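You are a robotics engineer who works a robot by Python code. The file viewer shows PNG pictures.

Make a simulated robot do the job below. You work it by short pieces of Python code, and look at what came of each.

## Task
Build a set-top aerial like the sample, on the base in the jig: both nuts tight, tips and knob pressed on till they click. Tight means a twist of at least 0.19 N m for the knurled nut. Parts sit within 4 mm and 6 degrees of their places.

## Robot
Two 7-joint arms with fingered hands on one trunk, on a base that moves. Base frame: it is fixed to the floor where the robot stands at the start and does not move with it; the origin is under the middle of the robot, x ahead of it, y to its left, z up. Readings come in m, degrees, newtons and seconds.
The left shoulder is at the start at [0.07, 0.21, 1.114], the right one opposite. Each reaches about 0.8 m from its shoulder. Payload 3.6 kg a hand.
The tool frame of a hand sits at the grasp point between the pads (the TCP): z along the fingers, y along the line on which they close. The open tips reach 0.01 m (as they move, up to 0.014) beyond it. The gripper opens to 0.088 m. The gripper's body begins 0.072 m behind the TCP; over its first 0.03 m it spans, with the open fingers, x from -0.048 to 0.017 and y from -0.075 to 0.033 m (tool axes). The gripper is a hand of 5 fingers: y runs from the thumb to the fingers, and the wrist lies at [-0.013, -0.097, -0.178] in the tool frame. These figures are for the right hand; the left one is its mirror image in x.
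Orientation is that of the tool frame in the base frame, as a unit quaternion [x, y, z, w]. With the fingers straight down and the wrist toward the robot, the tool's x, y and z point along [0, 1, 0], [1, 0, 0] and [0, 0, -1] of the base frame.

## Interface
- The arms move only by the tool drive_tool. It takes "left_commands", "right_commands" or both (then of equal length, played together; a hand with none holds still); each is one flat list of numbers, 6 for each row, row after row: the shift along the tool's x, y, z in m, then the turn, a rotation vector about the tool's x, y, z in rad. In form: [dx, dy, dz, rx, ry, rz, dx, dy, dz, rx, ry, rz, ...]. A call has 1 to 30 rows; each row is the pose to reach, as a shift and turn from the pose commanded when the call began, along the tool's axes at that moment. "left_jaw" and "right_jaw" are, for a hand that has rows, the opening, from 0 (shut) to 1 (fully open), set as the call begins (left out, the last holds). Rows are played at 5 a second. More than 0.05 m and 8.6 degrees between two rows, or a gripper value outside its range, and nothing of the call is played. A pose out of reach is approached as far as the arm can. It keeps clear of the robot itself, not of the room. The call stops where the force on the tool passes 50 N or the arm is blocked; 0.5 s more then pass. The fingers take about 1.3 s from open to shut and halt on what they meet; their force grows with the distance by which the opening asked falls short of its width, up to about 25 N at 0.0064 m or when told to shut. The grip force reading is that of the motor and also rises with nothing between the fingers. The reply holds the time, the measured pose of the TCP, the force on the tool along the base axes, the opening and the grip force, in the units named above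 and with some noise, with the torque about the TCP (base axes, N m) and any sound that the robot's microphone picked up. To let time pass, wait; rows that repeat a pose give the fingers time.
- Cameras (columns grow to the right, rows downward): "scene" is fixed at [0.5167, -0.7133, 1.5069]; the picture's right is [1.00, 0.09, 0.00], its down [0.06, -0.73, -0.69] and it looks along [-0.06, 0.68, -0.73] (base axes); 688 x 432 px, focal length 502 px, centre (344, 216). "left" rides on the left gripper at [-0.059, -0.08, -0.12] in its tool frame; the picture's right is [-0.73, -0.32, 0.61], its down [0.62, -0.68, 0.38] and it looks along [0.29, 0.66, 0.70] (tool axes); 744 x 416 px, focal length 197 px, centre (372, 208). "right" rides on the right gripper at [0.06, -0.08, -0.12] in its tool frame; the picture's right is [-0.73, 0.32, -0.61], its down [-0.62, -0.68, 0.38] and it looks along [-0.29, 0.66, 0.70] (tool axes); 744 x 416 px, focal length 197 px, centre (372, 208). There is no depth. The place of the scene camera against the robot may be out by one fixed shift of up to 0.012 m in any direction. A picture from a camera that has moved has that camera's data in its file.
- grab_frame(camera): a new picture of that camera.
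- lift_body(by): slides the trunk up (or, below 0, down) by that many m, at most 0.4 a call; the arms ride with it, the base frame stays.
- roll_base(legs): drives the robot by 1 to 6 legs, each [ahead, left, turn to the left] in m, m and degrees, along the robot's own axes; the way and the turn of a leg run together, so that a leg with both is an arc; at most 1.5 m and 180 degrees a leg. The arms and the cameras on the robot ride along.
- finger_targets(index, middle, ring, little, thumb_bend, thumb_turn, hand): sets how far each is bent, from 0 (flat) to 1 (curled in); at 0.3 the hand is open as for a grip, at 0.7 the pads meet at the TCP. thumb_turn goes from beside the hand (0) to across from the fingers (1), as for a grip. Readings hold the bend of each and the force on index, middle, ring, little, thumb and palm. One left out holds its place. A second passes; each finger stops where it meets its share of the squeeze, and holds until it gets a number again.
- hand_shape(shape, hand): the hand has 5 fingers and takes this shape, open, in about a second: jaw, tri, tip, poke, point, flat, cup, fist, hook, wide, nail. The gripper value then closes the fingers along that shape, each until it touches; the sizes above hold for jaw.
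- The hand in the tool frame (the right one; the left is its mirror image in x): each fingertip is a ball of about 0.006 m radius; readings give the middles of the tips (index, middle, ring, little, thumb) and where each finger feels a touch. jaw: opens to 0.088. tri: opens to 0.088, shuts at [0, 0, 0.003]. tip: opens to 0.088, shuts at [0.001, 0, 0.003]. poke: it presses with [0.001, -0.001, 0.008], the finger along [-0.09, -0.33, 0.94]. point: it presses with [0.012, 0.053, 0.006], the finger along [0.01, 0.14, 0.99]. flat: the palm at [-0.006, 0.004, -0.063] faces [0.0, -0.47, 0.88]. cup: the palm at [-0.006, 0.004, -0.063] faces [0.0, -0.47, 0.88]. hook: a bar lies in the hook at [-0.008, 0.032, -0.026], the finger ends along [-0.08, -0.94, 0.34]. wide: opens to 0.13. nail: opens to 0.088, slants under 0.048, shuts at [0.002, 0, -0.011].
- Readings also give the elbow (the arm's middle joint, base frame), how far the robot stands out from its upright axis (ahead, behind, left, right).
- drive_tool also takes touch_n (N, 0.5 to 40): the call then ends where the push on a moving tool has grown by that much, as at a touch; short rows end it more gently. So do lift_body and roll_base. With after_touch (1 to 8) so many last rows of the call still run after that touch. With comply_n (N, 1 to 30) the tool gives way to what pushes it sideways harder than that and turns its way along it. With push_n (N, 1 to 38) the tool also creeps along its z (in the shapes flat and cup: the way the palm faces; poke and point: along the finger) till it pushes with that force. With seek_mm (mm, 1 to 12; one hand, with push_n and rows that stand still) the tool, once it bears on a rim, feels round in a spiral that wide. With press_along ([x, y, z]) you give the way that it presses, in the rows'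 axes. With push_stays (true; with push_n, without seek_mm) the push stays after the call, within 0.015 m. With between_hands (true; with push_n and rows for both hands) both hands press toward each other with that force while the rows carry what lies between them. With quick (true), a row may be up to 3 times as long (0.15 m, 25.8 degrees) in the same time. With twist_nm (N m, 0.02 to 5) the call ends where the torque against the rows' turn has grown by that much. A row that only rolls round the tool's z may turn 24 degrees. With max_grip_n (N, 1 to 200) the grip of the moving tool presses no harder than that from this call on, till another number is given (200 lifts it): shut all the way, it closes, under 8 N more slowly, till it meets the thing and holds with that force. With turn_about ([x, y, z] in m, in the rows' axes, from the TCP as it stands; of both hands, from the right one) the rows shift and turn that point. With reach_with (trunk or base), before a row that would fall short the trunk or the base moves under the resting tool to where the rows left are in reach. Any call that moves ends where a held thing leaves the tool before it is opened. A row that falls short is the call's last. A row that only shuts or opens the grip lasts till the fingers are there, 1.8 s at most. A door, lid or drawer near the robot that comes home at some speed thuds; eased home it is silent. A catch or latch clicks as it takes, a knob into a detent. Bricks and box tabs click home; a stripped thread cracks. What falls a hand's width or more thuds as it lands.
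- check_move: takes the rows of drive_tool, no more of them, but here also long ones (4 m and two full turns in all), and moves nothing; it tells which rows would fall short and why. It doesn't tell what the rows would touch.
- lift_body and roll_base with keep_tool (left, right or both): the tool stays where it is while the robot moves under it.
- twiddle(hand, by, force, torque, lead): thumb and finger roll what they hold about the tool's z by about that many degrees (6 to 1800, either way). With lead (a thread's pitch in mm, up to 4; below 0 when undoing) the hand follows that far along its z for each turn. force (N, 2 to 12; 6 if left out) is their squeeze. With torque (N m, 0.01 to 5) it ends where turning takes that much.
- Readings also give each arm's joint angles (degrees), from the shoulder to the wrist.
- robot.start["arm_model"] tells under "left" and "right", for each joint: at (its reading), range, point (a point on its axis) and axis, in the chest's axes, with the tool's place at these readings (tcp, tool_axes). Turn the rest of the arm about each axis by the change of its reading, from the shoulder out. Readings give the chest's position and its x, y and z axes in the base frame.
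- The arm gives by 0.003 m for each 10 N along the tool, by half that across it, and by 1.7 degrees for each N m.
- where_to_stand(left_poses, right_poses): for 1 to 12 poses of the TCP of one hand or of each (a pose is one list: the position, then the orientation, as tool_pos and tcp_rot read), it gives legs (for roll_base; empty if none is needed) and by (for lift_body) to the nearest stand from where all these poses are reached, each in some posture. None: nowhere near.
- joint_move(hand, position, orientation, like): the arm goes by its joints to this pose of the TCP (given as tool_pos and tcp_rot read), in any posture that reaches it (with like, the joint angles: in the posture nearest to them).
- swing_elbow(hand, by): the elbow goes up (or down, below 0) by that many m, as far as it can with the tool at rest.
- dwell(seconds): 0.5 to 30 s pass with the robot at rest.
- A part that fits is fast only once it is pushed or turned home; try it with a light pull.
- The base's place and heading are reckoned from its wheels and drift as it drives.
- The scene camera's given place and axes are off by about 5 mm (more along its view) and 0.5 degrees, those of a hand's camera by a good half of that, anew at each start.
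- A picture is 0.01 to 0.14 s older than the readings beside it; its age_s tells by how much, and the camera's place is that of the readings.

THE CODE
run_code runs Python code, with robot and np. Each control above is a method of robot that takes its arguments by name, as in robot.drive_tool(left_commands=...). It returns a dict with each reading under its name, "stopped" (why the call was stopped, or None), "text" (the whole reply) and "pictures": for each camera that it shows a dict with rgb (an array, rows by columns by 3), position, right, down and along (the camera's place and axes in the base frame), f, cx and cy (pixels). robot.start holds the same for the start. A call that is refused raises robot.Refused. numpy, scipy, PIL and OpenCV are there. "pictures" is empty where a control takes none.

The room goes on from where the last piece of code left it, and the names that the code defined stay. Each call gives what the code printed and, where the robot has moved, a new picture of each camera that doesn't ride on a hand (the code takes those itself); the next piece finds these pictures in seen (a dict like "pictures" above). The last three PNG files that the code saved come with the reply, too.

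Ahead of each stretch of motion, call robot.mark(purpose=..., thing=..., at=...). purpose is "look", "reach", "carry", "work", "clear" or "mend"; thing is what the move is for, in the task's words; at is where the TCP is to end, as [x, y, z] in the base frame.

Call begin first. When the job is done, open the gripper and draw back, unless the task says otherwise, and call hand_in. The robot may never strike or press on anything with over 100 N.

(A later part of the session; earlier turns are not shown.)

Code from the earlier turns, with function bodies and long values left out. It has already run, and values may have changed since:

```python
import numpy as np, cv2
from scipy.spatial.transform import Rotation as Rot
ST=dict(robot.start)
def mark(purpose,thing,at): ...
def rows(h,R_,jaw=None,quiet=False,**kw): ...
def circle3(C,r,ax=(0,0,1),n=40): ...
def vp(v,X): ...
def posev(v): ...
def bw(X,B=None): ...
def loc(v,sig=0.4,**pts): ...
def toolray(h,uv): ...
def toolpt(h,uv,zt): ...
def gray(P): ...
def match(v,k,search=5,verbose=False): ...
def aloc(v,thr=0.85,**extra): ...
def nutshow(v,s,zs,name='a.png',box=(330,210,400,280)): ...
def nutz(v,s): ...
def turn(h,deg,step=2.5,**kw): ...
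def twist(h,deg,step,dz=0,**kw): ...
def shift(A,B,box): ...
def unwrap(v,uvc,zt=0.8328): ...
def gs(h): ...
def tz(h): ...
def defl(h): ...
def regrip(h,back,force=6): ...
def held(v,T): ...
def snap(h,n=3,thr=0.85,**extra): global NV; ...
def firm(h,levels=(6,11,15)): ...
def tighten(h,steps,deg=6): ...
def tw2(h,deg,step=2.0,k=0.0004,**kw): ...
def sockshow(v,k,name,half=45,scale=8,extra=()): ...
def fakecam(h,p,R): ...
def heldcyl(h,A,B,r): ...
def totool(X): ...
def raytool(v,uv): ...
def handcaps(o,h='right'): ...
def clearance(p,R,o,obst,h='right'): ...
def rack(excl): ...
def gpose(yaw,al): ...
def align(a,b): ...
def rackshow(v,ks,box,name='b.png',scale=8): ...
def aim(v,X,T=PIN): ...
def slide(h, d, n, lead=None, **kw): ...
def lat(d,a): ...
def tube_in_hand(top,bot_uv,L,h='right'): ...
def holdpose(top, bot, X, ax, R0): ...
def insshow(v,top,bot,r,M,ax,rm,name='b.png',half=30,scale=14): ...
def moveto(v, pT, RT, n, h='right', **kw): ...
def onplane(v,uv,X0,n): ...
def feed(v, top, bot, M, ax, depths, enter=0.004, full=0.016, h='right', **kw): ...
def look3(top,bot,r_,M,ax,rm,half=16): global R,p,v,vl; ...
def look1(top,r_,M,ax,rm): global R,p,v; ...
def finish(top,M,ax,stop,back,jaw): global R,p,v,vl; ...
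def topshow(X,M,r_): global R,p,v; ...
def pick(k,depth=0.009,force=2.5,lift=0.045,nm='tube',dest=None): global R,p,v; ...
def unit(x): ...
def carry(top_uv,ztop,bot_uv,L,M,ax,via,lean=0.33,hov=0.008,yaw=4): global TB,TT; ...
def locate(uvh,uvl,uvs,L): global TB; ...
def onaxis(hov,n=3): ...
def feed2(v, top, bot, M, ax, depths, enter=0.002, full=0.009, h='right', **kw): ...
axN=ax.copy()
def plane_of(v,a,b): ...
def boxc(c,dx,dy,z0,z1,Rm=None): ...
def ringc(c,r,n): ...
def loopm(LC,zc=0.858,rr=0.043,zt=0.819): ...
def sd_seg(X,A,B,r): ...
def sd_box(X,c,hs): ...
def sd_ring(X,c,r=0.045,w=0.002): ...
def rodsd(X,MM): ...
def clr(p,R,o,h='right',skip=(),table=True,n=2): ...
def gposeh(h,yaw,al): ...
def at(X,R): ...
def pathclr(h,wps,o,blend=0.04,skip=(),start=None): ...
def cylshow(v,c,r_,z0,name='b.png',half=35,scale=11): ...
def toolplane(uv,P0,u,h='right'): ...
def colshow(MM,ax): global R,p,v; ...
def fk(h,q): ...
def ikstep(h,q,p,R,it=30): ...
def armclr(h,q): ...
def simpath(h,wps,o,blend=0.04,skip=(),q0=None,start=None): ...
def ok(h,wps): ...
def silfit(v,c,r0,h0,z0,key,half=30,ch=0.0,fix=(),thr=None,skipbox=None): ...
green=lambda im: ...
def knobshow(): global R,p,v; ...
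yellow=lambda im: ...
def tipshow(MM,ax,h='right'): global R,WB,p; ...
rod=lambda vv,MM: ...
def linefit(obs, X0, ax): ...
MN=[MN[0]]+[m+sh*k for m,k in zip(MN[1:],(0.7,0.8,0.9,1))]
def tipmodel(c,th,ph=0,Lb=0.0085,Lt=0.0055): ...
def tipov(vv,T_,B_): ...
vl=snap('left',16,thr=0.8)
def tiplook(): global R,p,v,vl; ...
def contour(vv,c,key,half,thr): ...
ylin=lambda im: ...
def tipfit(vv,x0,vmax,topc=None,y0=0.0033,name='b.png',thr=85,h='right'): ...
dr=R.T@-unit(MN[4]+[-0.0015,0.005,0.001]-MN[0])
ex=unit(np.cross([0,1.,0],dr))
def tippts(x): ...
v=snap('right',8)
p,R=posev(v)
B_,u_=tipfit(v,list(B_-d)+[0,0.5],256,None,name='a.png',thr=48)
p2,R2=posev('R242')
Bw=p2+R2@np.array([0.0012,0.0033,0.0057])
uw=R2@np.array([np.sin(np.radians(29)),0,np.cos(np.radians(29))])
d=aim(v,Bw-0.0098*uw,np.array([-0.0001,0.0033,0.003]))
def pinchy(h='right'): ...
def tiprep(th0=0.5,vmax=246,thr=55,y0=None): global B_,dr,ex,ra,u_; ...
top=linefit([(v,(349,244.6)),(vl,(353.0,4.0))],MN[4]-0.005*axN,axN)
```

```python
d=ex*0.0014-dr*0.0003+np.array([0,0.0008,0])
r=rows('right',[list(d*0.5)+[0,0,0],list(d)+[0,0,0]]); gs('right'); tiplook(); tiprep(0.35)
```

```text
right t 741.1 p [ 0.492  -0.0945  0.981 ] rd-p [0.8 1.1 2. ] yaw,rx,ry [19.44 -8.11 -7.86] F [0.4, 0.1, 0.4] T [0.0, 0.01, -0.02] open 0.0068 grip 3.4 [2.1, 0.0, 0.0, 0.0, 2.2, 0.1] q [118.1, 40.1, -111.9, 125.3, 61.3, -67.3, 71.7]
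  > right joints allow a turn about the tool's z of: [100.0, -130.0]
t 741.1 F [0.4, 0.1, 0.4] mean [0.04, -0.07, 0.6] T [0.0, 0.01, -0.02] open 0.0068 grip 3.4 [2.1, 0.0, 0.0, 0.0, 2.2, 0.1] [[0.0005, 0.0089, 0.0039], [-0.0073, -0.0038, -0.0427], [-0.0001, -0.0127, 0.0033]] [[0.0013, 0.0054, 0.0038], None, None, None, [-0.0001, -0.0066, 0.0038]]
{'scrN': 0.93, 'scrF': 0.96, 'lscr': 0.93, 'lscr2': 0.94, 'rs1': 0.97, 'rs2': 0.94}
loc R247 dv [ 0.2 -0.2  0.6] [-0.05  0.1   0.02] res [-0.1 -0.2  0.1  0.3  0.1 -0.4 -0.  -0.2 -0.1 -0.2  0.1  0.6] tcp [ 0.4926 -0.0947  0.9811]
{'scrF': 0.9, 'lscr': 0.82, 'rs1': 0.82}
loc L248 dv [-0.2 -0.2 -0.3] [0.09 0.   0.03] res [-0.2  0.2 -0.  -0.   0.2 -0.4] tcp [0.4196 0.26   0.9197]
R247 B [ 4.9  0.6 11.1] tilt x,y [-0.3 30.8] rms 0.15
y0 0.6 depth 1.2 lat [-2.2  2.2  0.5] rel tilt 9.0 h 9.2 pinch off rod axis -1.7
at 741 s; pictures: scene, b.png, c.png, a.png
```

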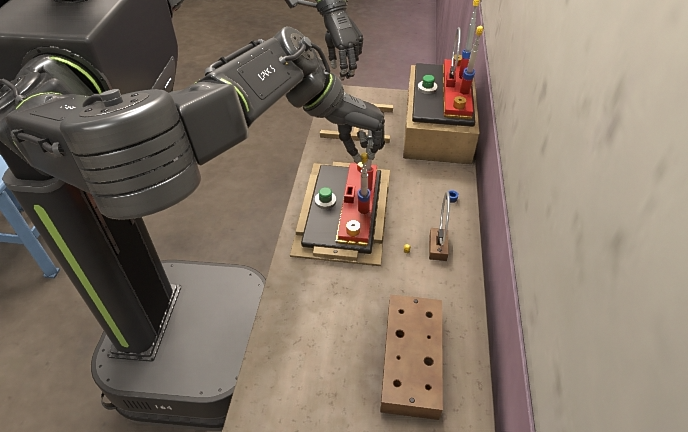

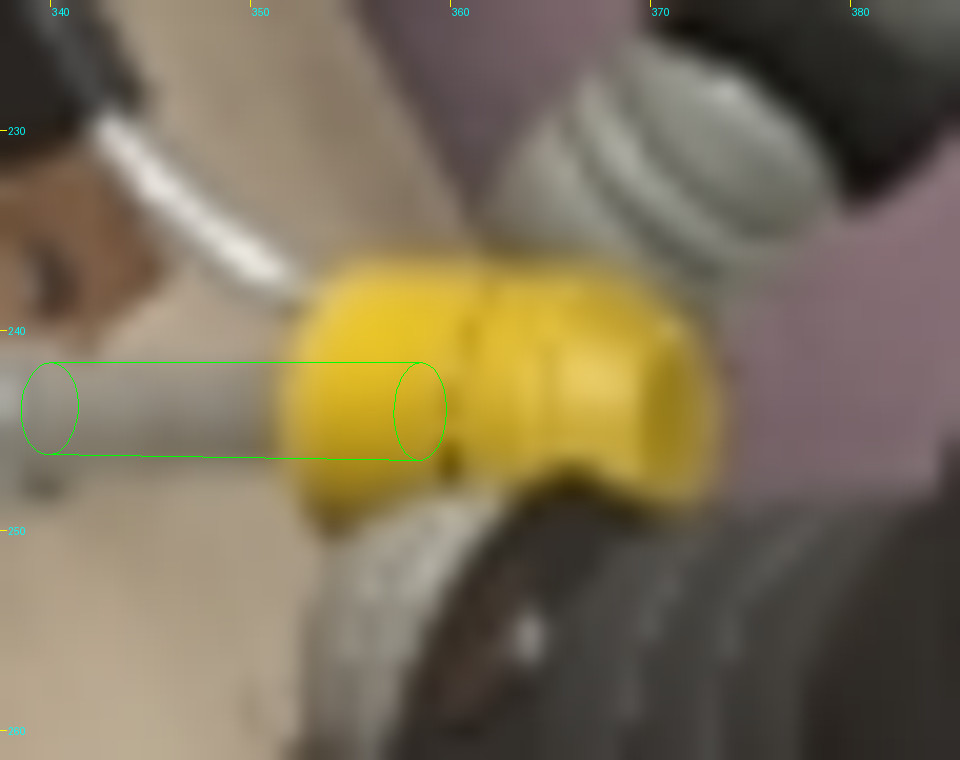

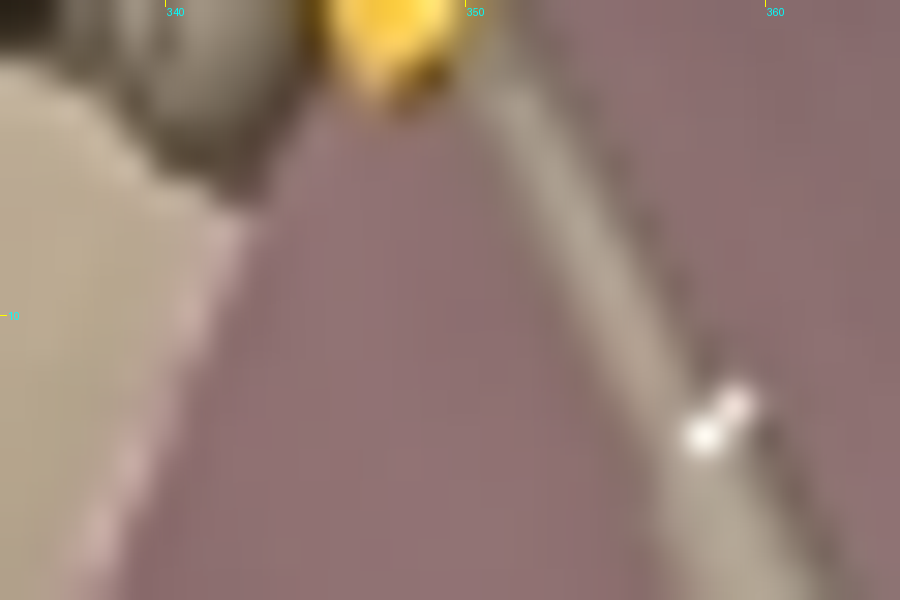

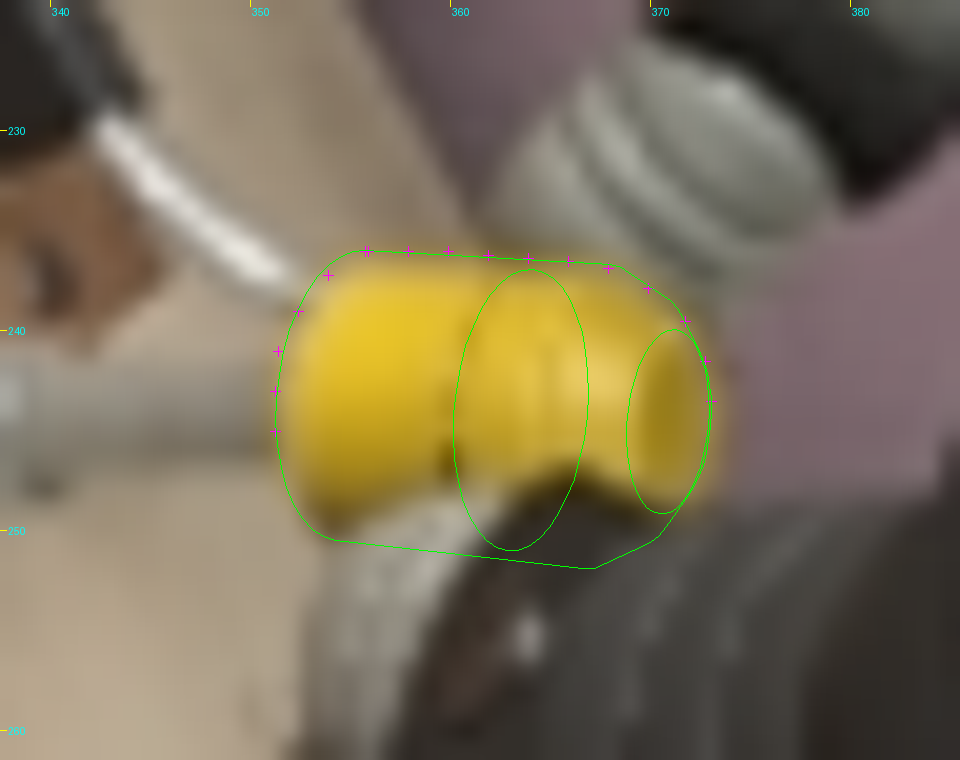

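```python
ph=np.radians(-9.5)
r=rows('right',[list(dr*0.0004*k)+[0,ph*k,0] for k in (0.15,0.5,0.85,1)],turn_about=[0.0047,-0.001,0.0105]); gs('right'); tiplook(); tiprep(0.5)
```

```text
right t 742.3 p [ 0.493  -0.0924  0.9809] rd-p [-0.7  0.8  3.4] yaw,rx,ry [ 20.51 -16.95 -11.26] F [0.3, 0.2, -0.7] T [-0.02, 0.0, -0.02] open 0.0075 grip 2.5 [2.4, 0.1, 0.1, 0.1, 2.4, 0.0] q [122.3, 32.6, -116.9, 125.2, 59.7, -71.9, 74.6]
  > right joints allow a turn about the tool's z of: [90.0, -130.0]
t 742.3 F [0.3, 0.2, -0.7] mean [0.04, -0.07, 0.6] T [-0.02, 0.0, -0.02] open 0.0075 grip 2.5 [2.4, 0.1, 0.1, 0.1, 2.4, 0.0] [[0.0005, 0.0089, 0.0039], [-0.0073, -0.0038, -0.0427], [-0.0001, -0.0127, 0.0033]] [[0.0009, 0.0047, 0.0042], None, None, None, [0.0003, -0.0058, 0.0019]]
{'scrN': 0.94, 'scrF': 0.97, 'lscr': 0.92, 'lscr2': 0.93, 'rs1': 0.96, 'rs2': 0.93}
loc R249 dv [ 0.  -0.7 -0.5] [-0.03  0.03  0.02] res [-0.1 -0.1  0.   0.  -0.2 -0.3  0.2 -0.1 -0.1 -0.2  0.2  0.6] tcp [ 0.4929 -0.0918  0.9814]
{'scrF': 0.89, 'lscr': 0.84, 'rs1': 0.85}
loc L250 dv [-0.2 -0.2 -0.3] [ 0.08 -0.    0.02] res [-0.1  0.1  0.1 -0.1  0.  -0.3] tcp [0.4197 0.26   0.9196]
R249 B [ 5.9  0.6 10. ] tilt x,y [-0.4 35.8] rms 0.18
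y0 0.6 depth 0.9 lat [-1.8  4.6  1. ] rel tilt 5.8 h 8.8 pinch off rod axis -1.8
at 742 s; pictures: scene, b.png, c.png, a.png
```

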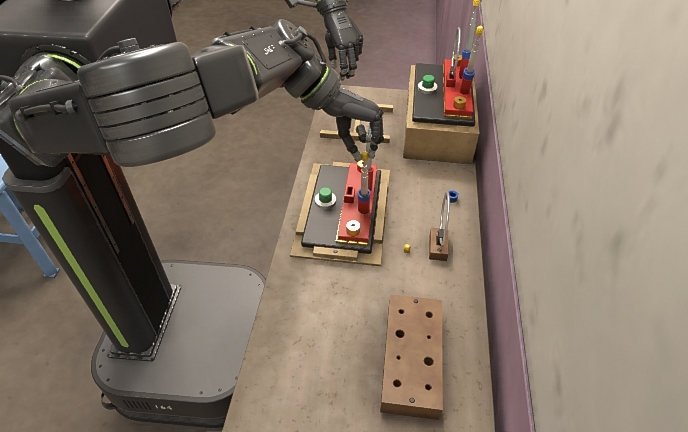

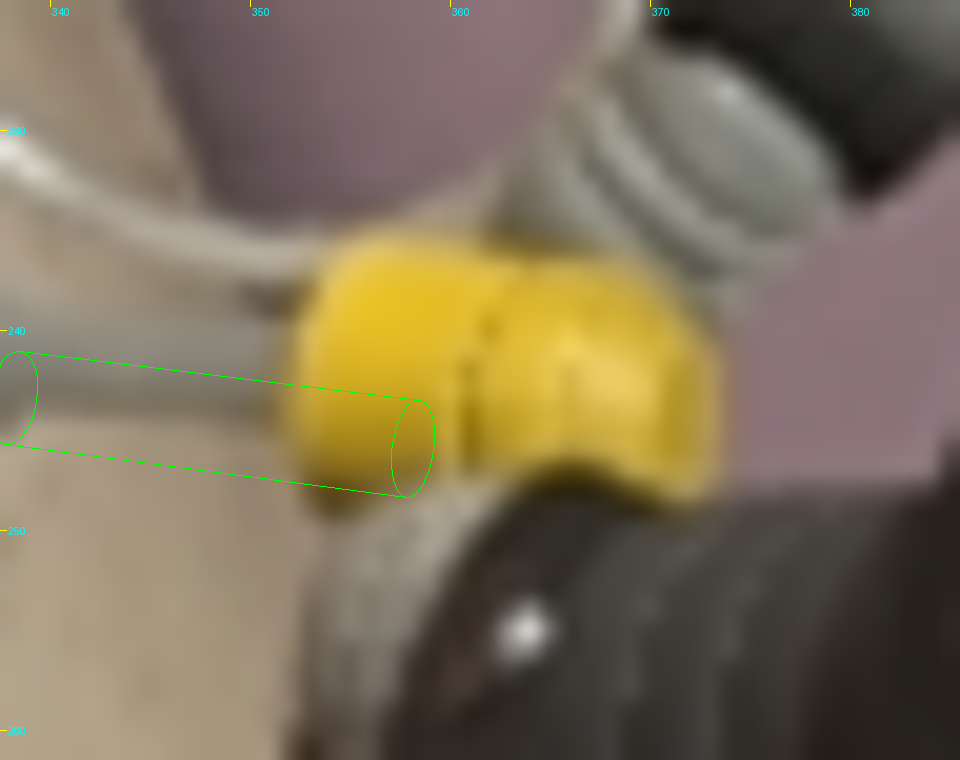

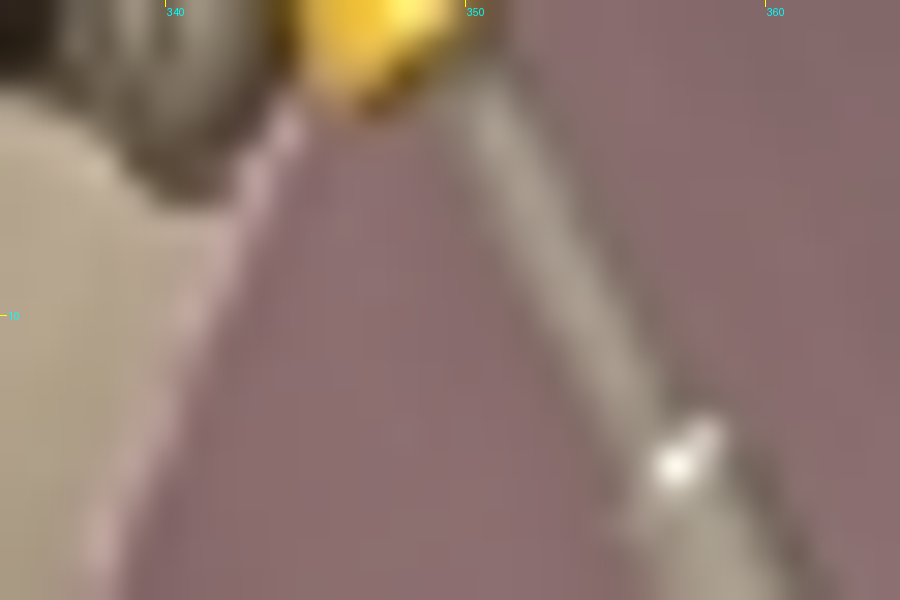

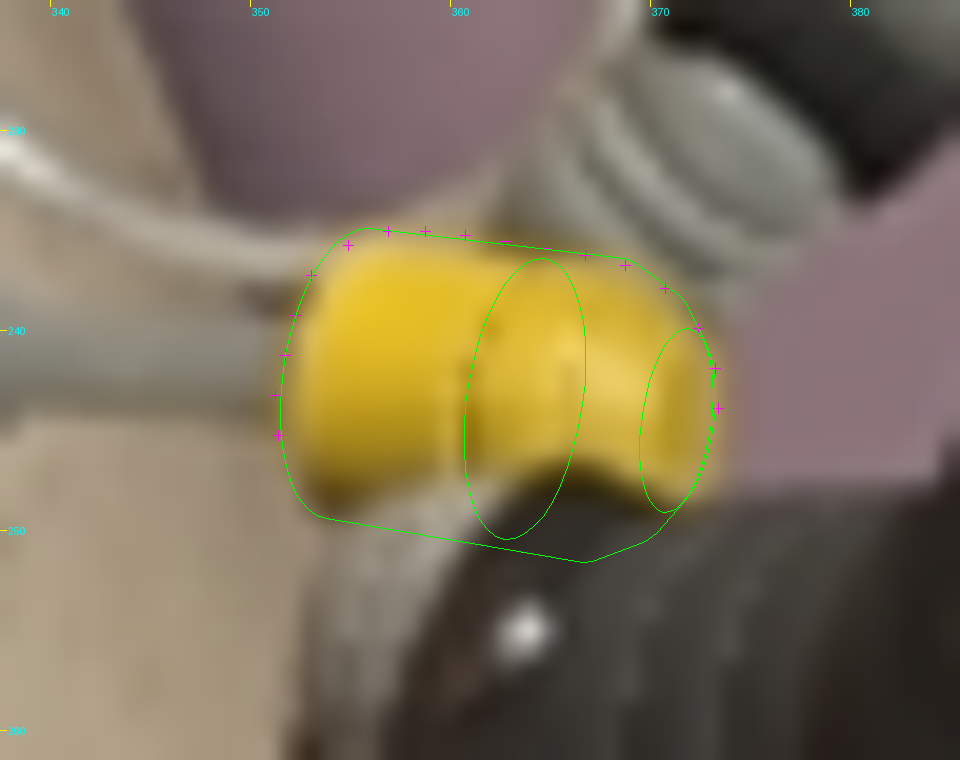

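```python
r=rows('right',[list(ex*a+dr*b)+[0,0,0] for a,b in ((0.0015,0.0005),(0.0032,0.001),(0.0048,0.0012),(0.0048,0.0012),(0.0048,0.0012))]); gs('right'); tiplook(); tiprep(0.5)
```

```text
right t 743.6 p [ 0.4916 -0.0882  0.9809] rd-p [-0.5  1.9  2.3] yaw,rx,ry [ 20.47 -16.91 -11.28] F [0.7, -0.9, 0.8] T [-0.01, -0.02, 0.0] open 0.0075 grip 2.9 [2.4, 0.1, 0.0, 0.0, 2.4, 0.0] q [124.5, 30.7, -119.3, 125.2, 60.5, -70.2, 76.5]
  > right joints allow a turn about the tool's z of: [80.0, -130.0]
t 743.6 F [0.7, -0.9, 0.8] mean [-0.3, -0.41, 1.14] T [-0.01, -0.02, 0.0] open 0.0075 grip 2.9 [2.4, 0.1, 0.0, 0.0, 2.4, 0.0] [[0.0005, 0.0089, 0.0039], [-0.0073, -0.0038, -0.0427], [-0.0005, -0.0101, 0.0028]] [[0.0012, 0.0045, 0.0029], None, None, None, [-0.0001, -0.0059, 0.0017]]
{'scrN': 0.94, 'scrF': 0.97, 'lscr': 0.9, 'lscr2': 0.93, 'rs1': 0.97, 'rs2': 0.96}
loc R251 dv [-0.5 -0.3 -0.4] [-0.03  0.01  0.03] res [-0.1 -0.2 -0.1  0.1  0.2 -0.3  0.1 -0.  -0.2 -0.1  0.   0.5] tcp [ 0.4912 -0.0878  0.9808]
{'scrF': 0.89, 'lscr': 0.84, 'rs1': 0.84}
loc L252 dv [-0.2 -0.2 -0.3] [ 0.08 -0.    0.03] res [-0.1  0.2  0.  -0.1  0.1 -0.3] tcp [0.4196 0.2601 0.9197]
R251 B [ 4.7  1.1 10.4] tilt x,y [-0.4 34.7] rms 0.17
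y0 1.2 depth 2.2 lat [-2.5  7.3  1.6] rel tilt 6.3 h 8.4 pinch off rod axis -0.8
at 744 s; pictures: scene, b.png, c.png, a.png
```

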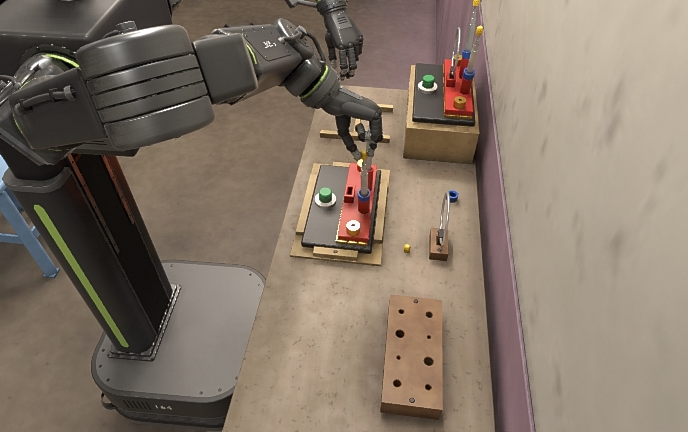

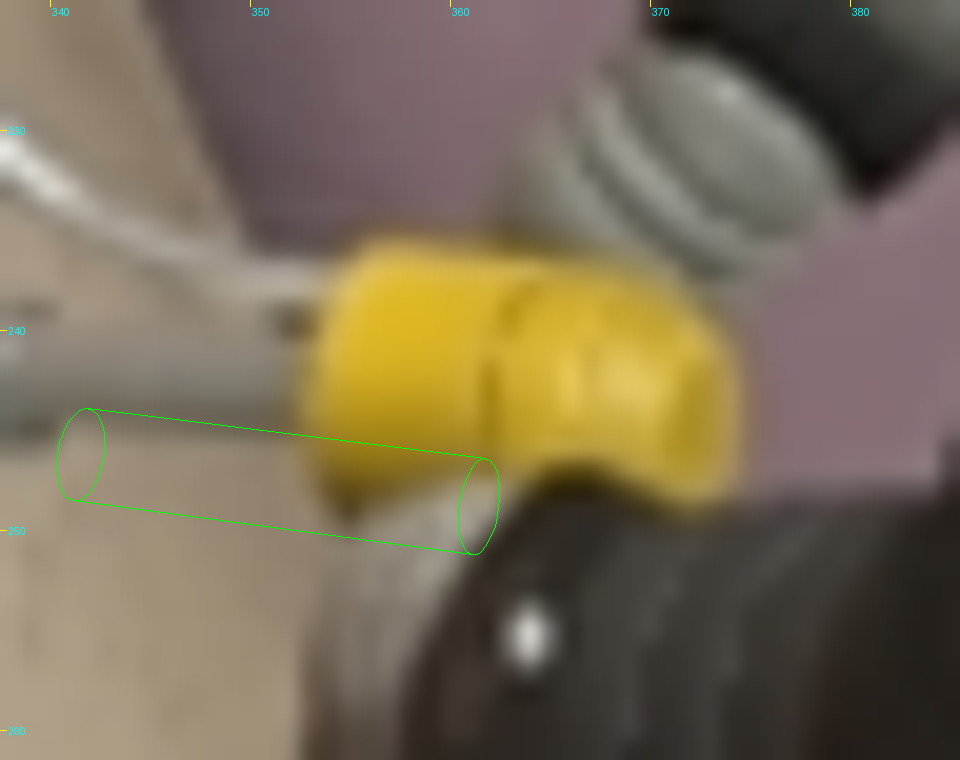

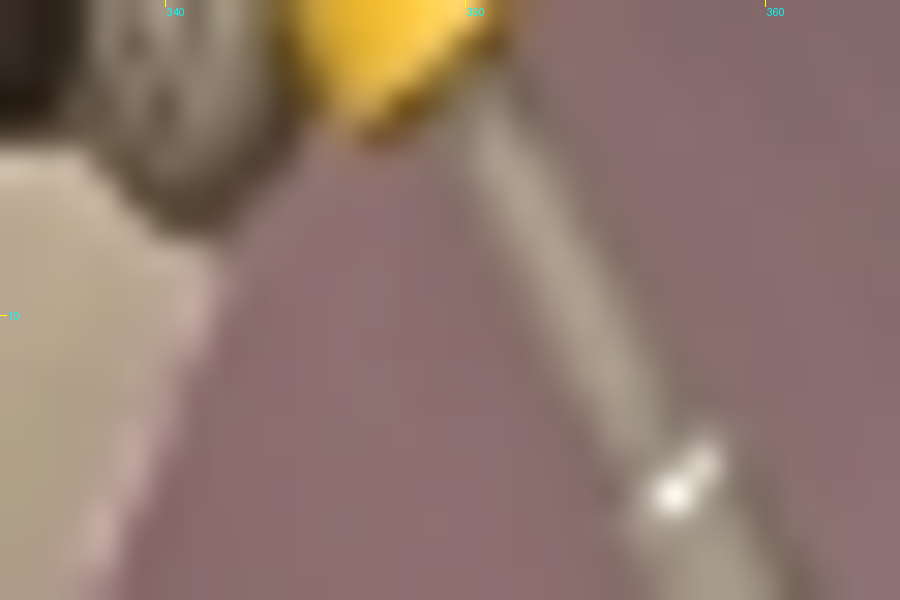

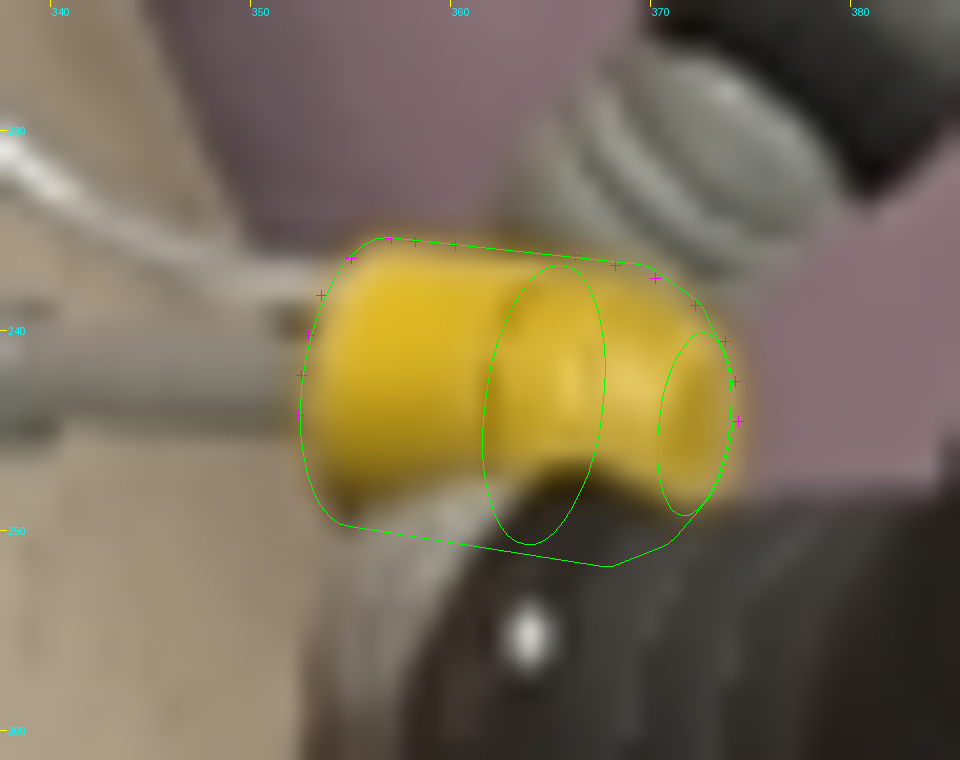

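```python
r=rows('right',[list(ex*a+dr*b)+[0,0,0] for a,b in ((0.0011,0.0),(0.0022,0.0),(0.0022,0.0),(0.0022,0.0))]); gs('right'); tiplook(); tiprep(0.5)
```

```text
right t 744.4 p [ 0.4901 -0.0848  0.9807] rd-p [ 0.3 -0.6  0.6] yaw,rx,ry [ 20.53 -16.91 -11.33] F [-0.5, -1.3, 2.1] T [0.01, 0.0, -0.02] open 0.0076 grip 2.7 [2.2, 0.1, 0.0, 0.1, 2.6, 0.1] q [125.4, 29.8, -120.1, 125.0, 61.0, -69.4, 77.1]
  > right joints allow a turn about the tool's z of: [80.0, -130.0]
t 744.4 F [-0.5, -1.3, 2.1] mean [-0.29, -1.52, 1.45] T [0.01, 0.0, -0.02] open 0.0076 grip 2.7 [2.2, 0.1, 0.0, 0.1, 2.6, 0.1] [[0.0005, 0.0089, 0.0039], [-0.0073, -0.0038, -0.0427], [-0.0005, -0.0101, 0.0028]] [[0.0005, 0.005, 0.0024], None, None, None, [-0.0001, -0.0068, 0.0017]]
{'scrN': 0.95, 'scrF': 0.97, 'lscr': 0.9, 'lscr2': 0.93, 'rs1': 0.95, 'rs2': 0.94}
loc R253 dv [0.2 0.6 0.6] [-0.04  0.02 -0.02] res [ 0.2  0.2  0.1  0.1  0.1 -0.2 -0.2 -0.1 -0.2 -0.4 -0.1  0.4] tcp [ 0.4904 -0.0857  0.9806]
{'scrF': 0.9, 'lscr': 0.82, 'lscr2': 0.8, 'rs1': 0.88}
loc L254 dv [-0.2 -0.2 -0.3] [ 0.07 -0.02  0.02] res [-0.   0.2 -0.2  0.1 -0.1 -0.4  0.2 -0.1] tcp [0.4195 0.26   0.9198]
R253 B [ 3.8  1.  10.1] tilt x,y [-0.2 29.1] rms 0.17
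y0 1.0 depth 2.0 lat [-3.2  8.6  1.9] rel tilt 1.3 h 7.7 pinch off rod axis -0.2
at 744 s; pictures: scene, b.png, c.png, a.png
```

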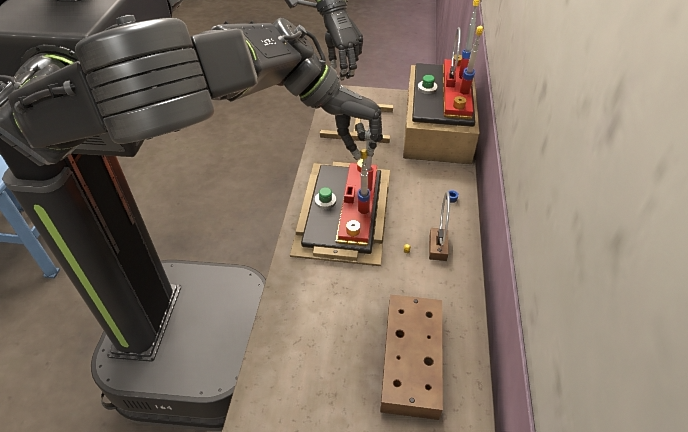

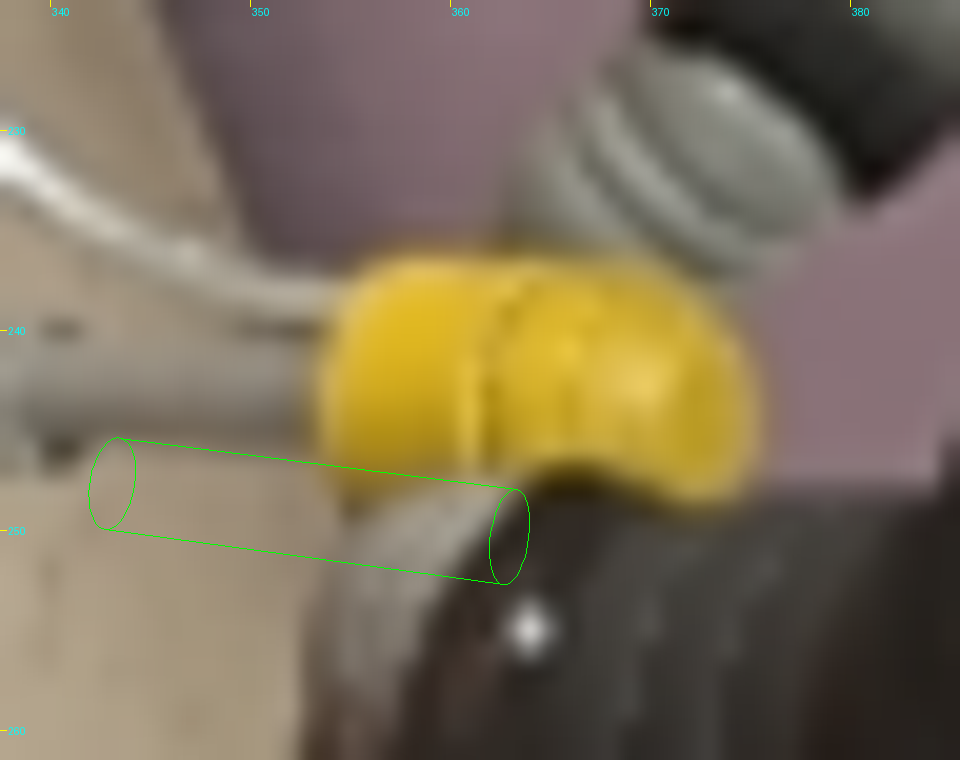

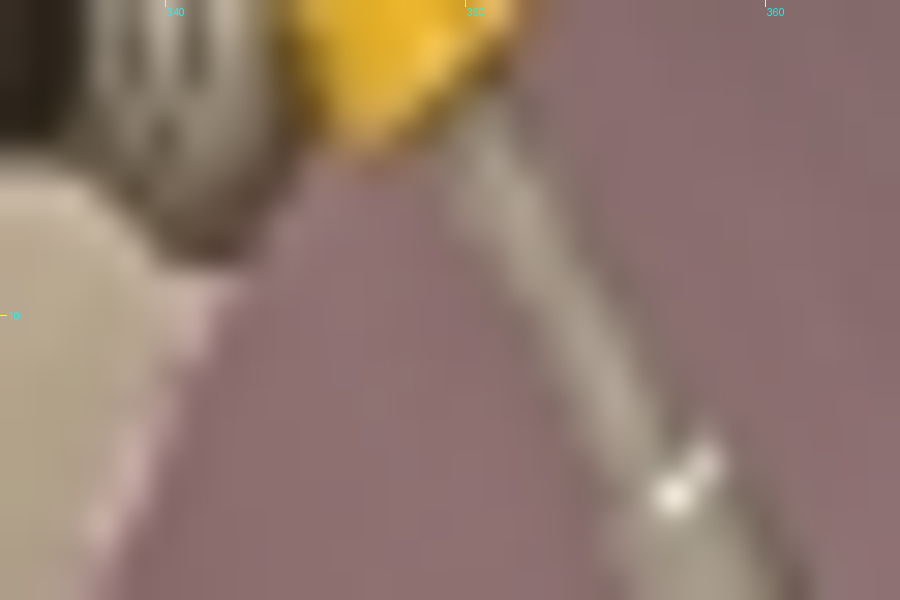

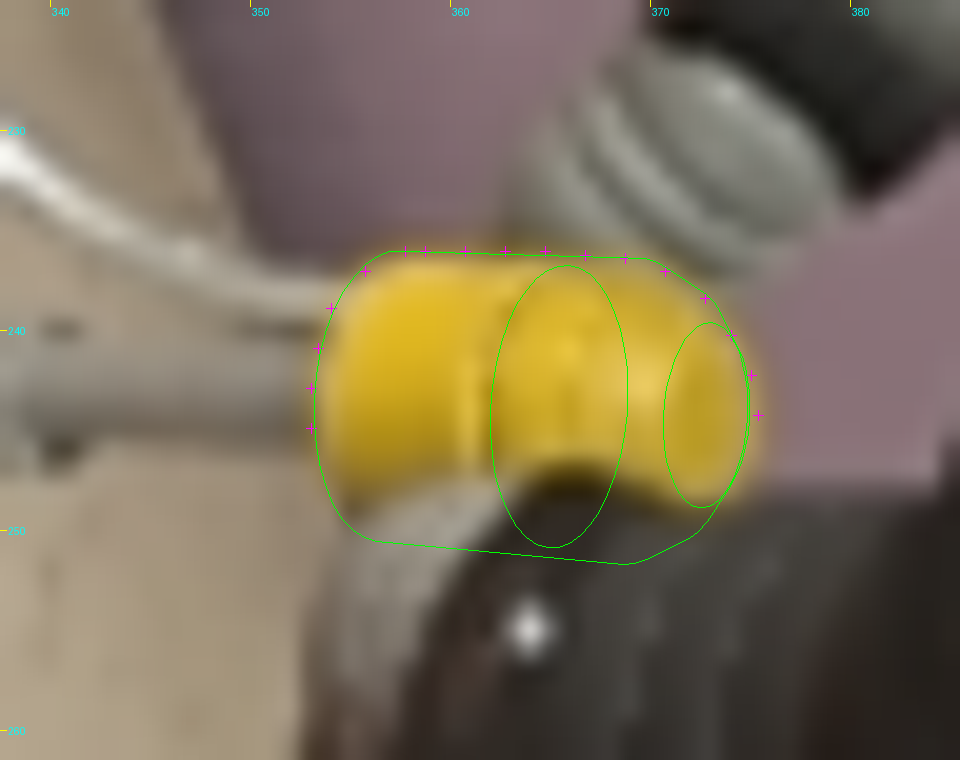

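```python
mark('work','yellow tip',p+R@dr*0.005)
r=rows('right',[list(ex*a+dr*b)+[0,0,0] for a,b in ((-0.0003,0.0012),(-0.0008,0.0024),(-0.0012,0.0032),(-0.0012,0.0032))],jaw=0,max_grip_n=4.5); gs('right'); tiplook(); tiprep(0.5)
```

```text
right t 745.3 p [ 0.4919 -0.0852  0.9796] rd-p [-1.  -0.3  0.6] yaw,rx,ry [ 20.48 -16.75 -11.33] F [0.2, -0.5, 3.7] T [-0.01, -0.01, -0.02] open 0.0073 grip 4.8 [4.1, 0.0, 0.1, 0.1, 3.9, 0.0] q [125.2, 29.9, -120.2, 125.1, 60.6, -69.4, 77.3]
  > right joints allow a turn about the tool's z of: [80.0, -130.0]
t 745.3 F [0.2, -0.5, 3.7] mean [-0.29, -1.52, 1.45] T [-0.01, -0.01, -0.02] open 0.0073 grip 4.8 [4.1, 0.0, 0.1, 0.1, 3.9, 0.0] [[0.0005, 0.0089, 0.0039], [-0.0073, -0.0023, -0.047], [0.0, -0.0113, 0.0021]] [[0.0003, 0.0049, 0.0027], None, None, None, [0.0003, -0.0058, 0.0021]]
{'scrN': 0.93, 'scrF': 0.97, 'lscr': 0.92, 'lscr2': 0.92, 'rs1': 0.95, 'rs2': 0.97}
loc R255 dv [-0.3  1.2 -0.5] [-0.09 -0.03 -0.06] res [ 0.2  0.3  0.   0.1 -0.3 -0.3 -0.2 -0.4 -0.2 -0.2  0.1  0.6] tcp [ 0.4907 -0.0863  0.9792]
{'scrF': 0.89, 'lscr': 0.82, 'rs1': 0.87}
loc L256 dv [-0.2 -0.2 -0.4] [ 0.08 -0.01  0.02] res [-0.1  0.2 -0.2 -0.   0.3 -0.3] tcp [0.4195 0.2601 0.9198]
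R255 B [3.6 1.  9.1] tilt x,y [-0.2 29. ] rms 0.14
y0 1.0 depth 2.3 lat [-3.   8.1  1.8] rel tilt 1.1 h 6.8 pinch off rod axis -0.5
at 745 s; pictures: scene, b.png, c.png, a.png
```

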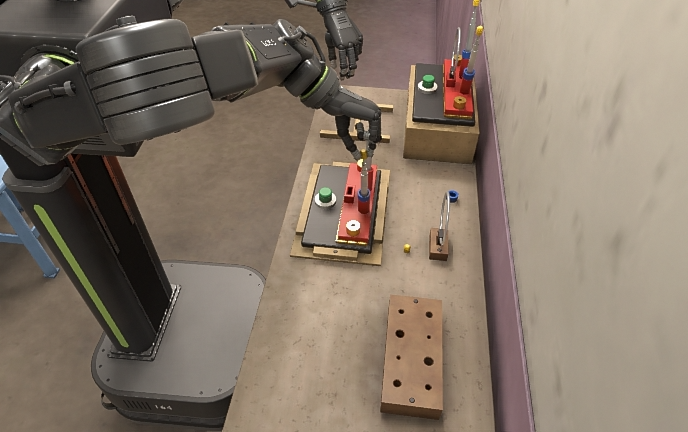

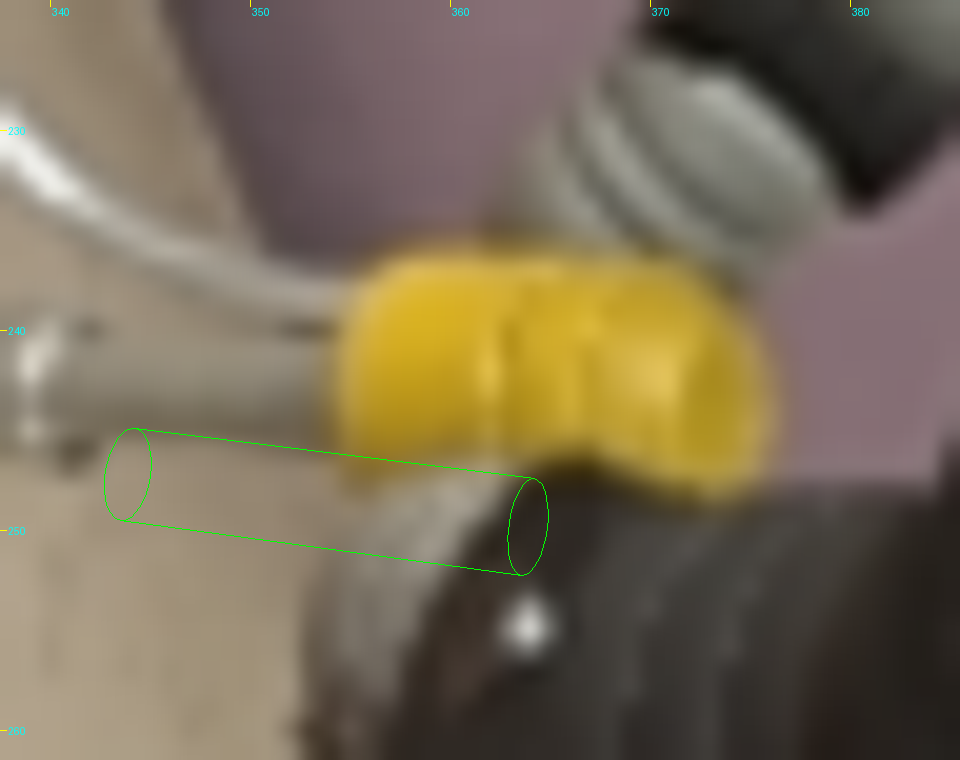

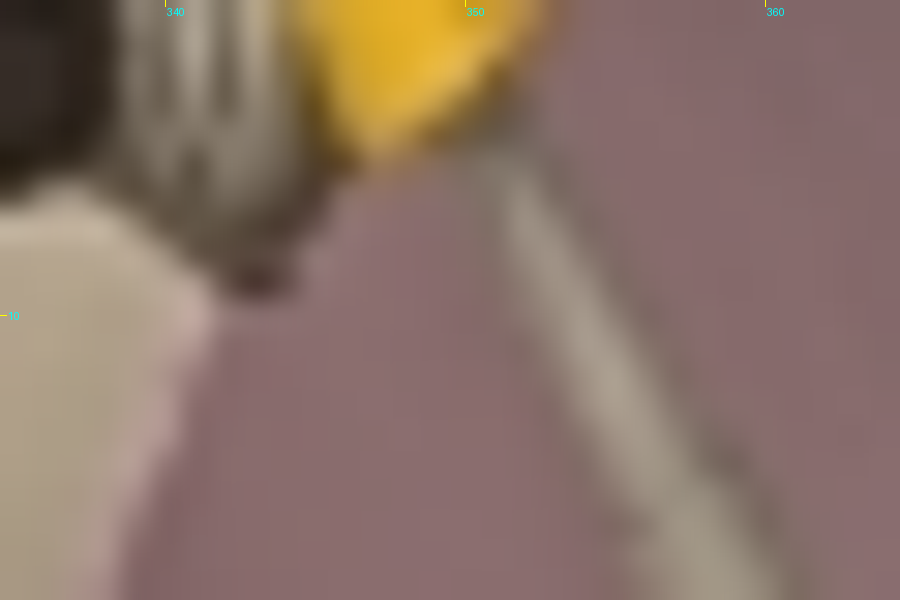

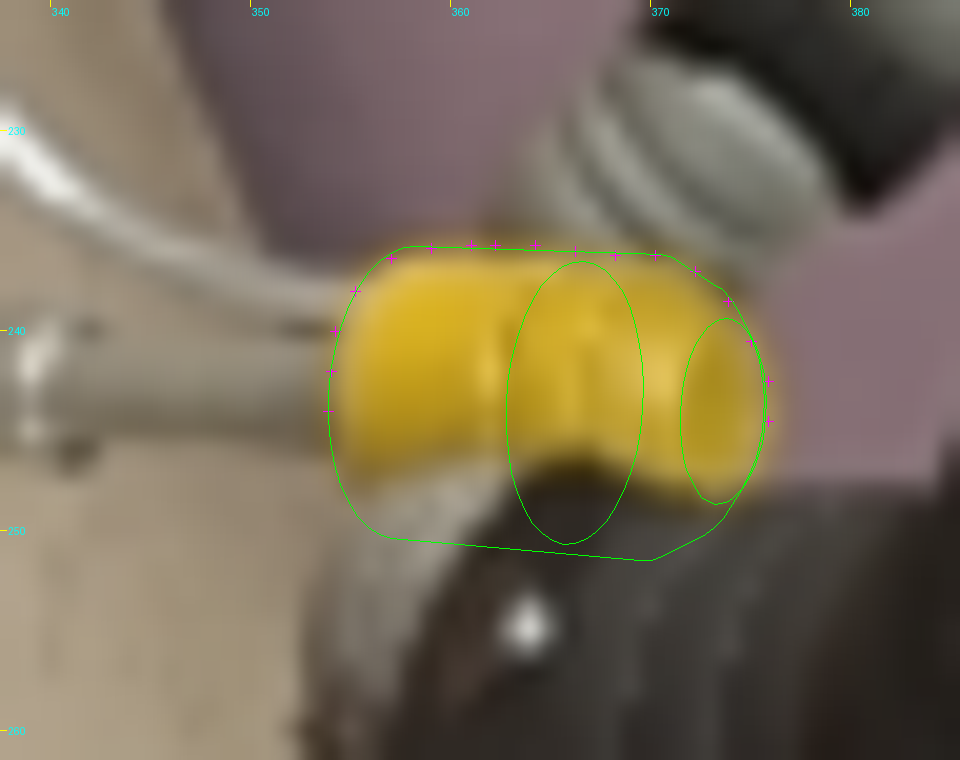

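```python
r=rows('right',[list(ex*a+dr*b)+[0,0,0] for a,b in ((0,0.0012),(-0.0002,0.0026),(-0.0003,0.0036),(-0.0003,0.0036))],jaw=0,max_grip_n=7); gs('right'); tiplook(); tiprep(0.5)
```

```text
right t 746.3 p [ 0.4916 -0.0853  0.9758] rd-p [-1.2  0.2  2. ] yaw,rx,ry [ 20.51 -16.91 -11.36] F [-0.2, -1.5, 5.3] T [-0.03, -0.03, 0.01] open 0.0064 grip 7.4 [7.4, 0.1, 0.0, 0.0, 7.4, 0.1] q [124.8, 29.7, -120.3, 125.1, 60.0, -69.5, 77.8]
  > right joints allow a turn about the tool's z of: [80.0, -130.0]
t 746.3 F [-0.2, -1.5, 5.3] mean [-0.29, -1.52, 1.45] T [-0.03, -0.03, 0.01] open 0.0064 grip 7.4 [7.4, 0.1, 0.0, 0.0, 7.4, 0.1] [[0.0011, 0.0082, 0.0026], [-0.0065, -0.0019, -0.0485], [-0.0002, -0.0097, 0.002]] [[0.001, 0.0046, 0.0037], None, None, None, [-0.0001, -0.0066, 0.0024]]
{'scrN': 0.95, 'scrF': 0.98, 'lscr': 0.92, 'lscr2': 0.92, 'rs1': 0.95, 'rs2': 0.95}
loc R257 dv [ 0.2  0.2 -0.9] [-0.06 -0.01  0.03] res [ 0.1  0.2  0.  -0.1 -0.2 -0.2  0.1 -0.2 -0.2 -0.1 -0.   0.4] tcp [ 0.4907 -0.0854  0.9763]
{'scrF': 0.9, 'lscr': 0.8, 'rs1': 0.89}
loc L258 dv [-0.1 -0.3  0.1] [0.01 0.01 0.07] res [-0.2 -0.1 -0.6 -0.2  4.3  0.2] tcp [0.4196 0.26   0.9194]
R257 B [2.1 0.9 7.4] tilt x,y [-0.2 25.2] rms 0.73
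y0 0.9 depth 3.1 lat [-3.   7.9  1.7] rel tilt -2.9 h 4.5 pinch off rod axis 0.0
at 746 s; pictures: scene, b.png, c.png, a.png
```

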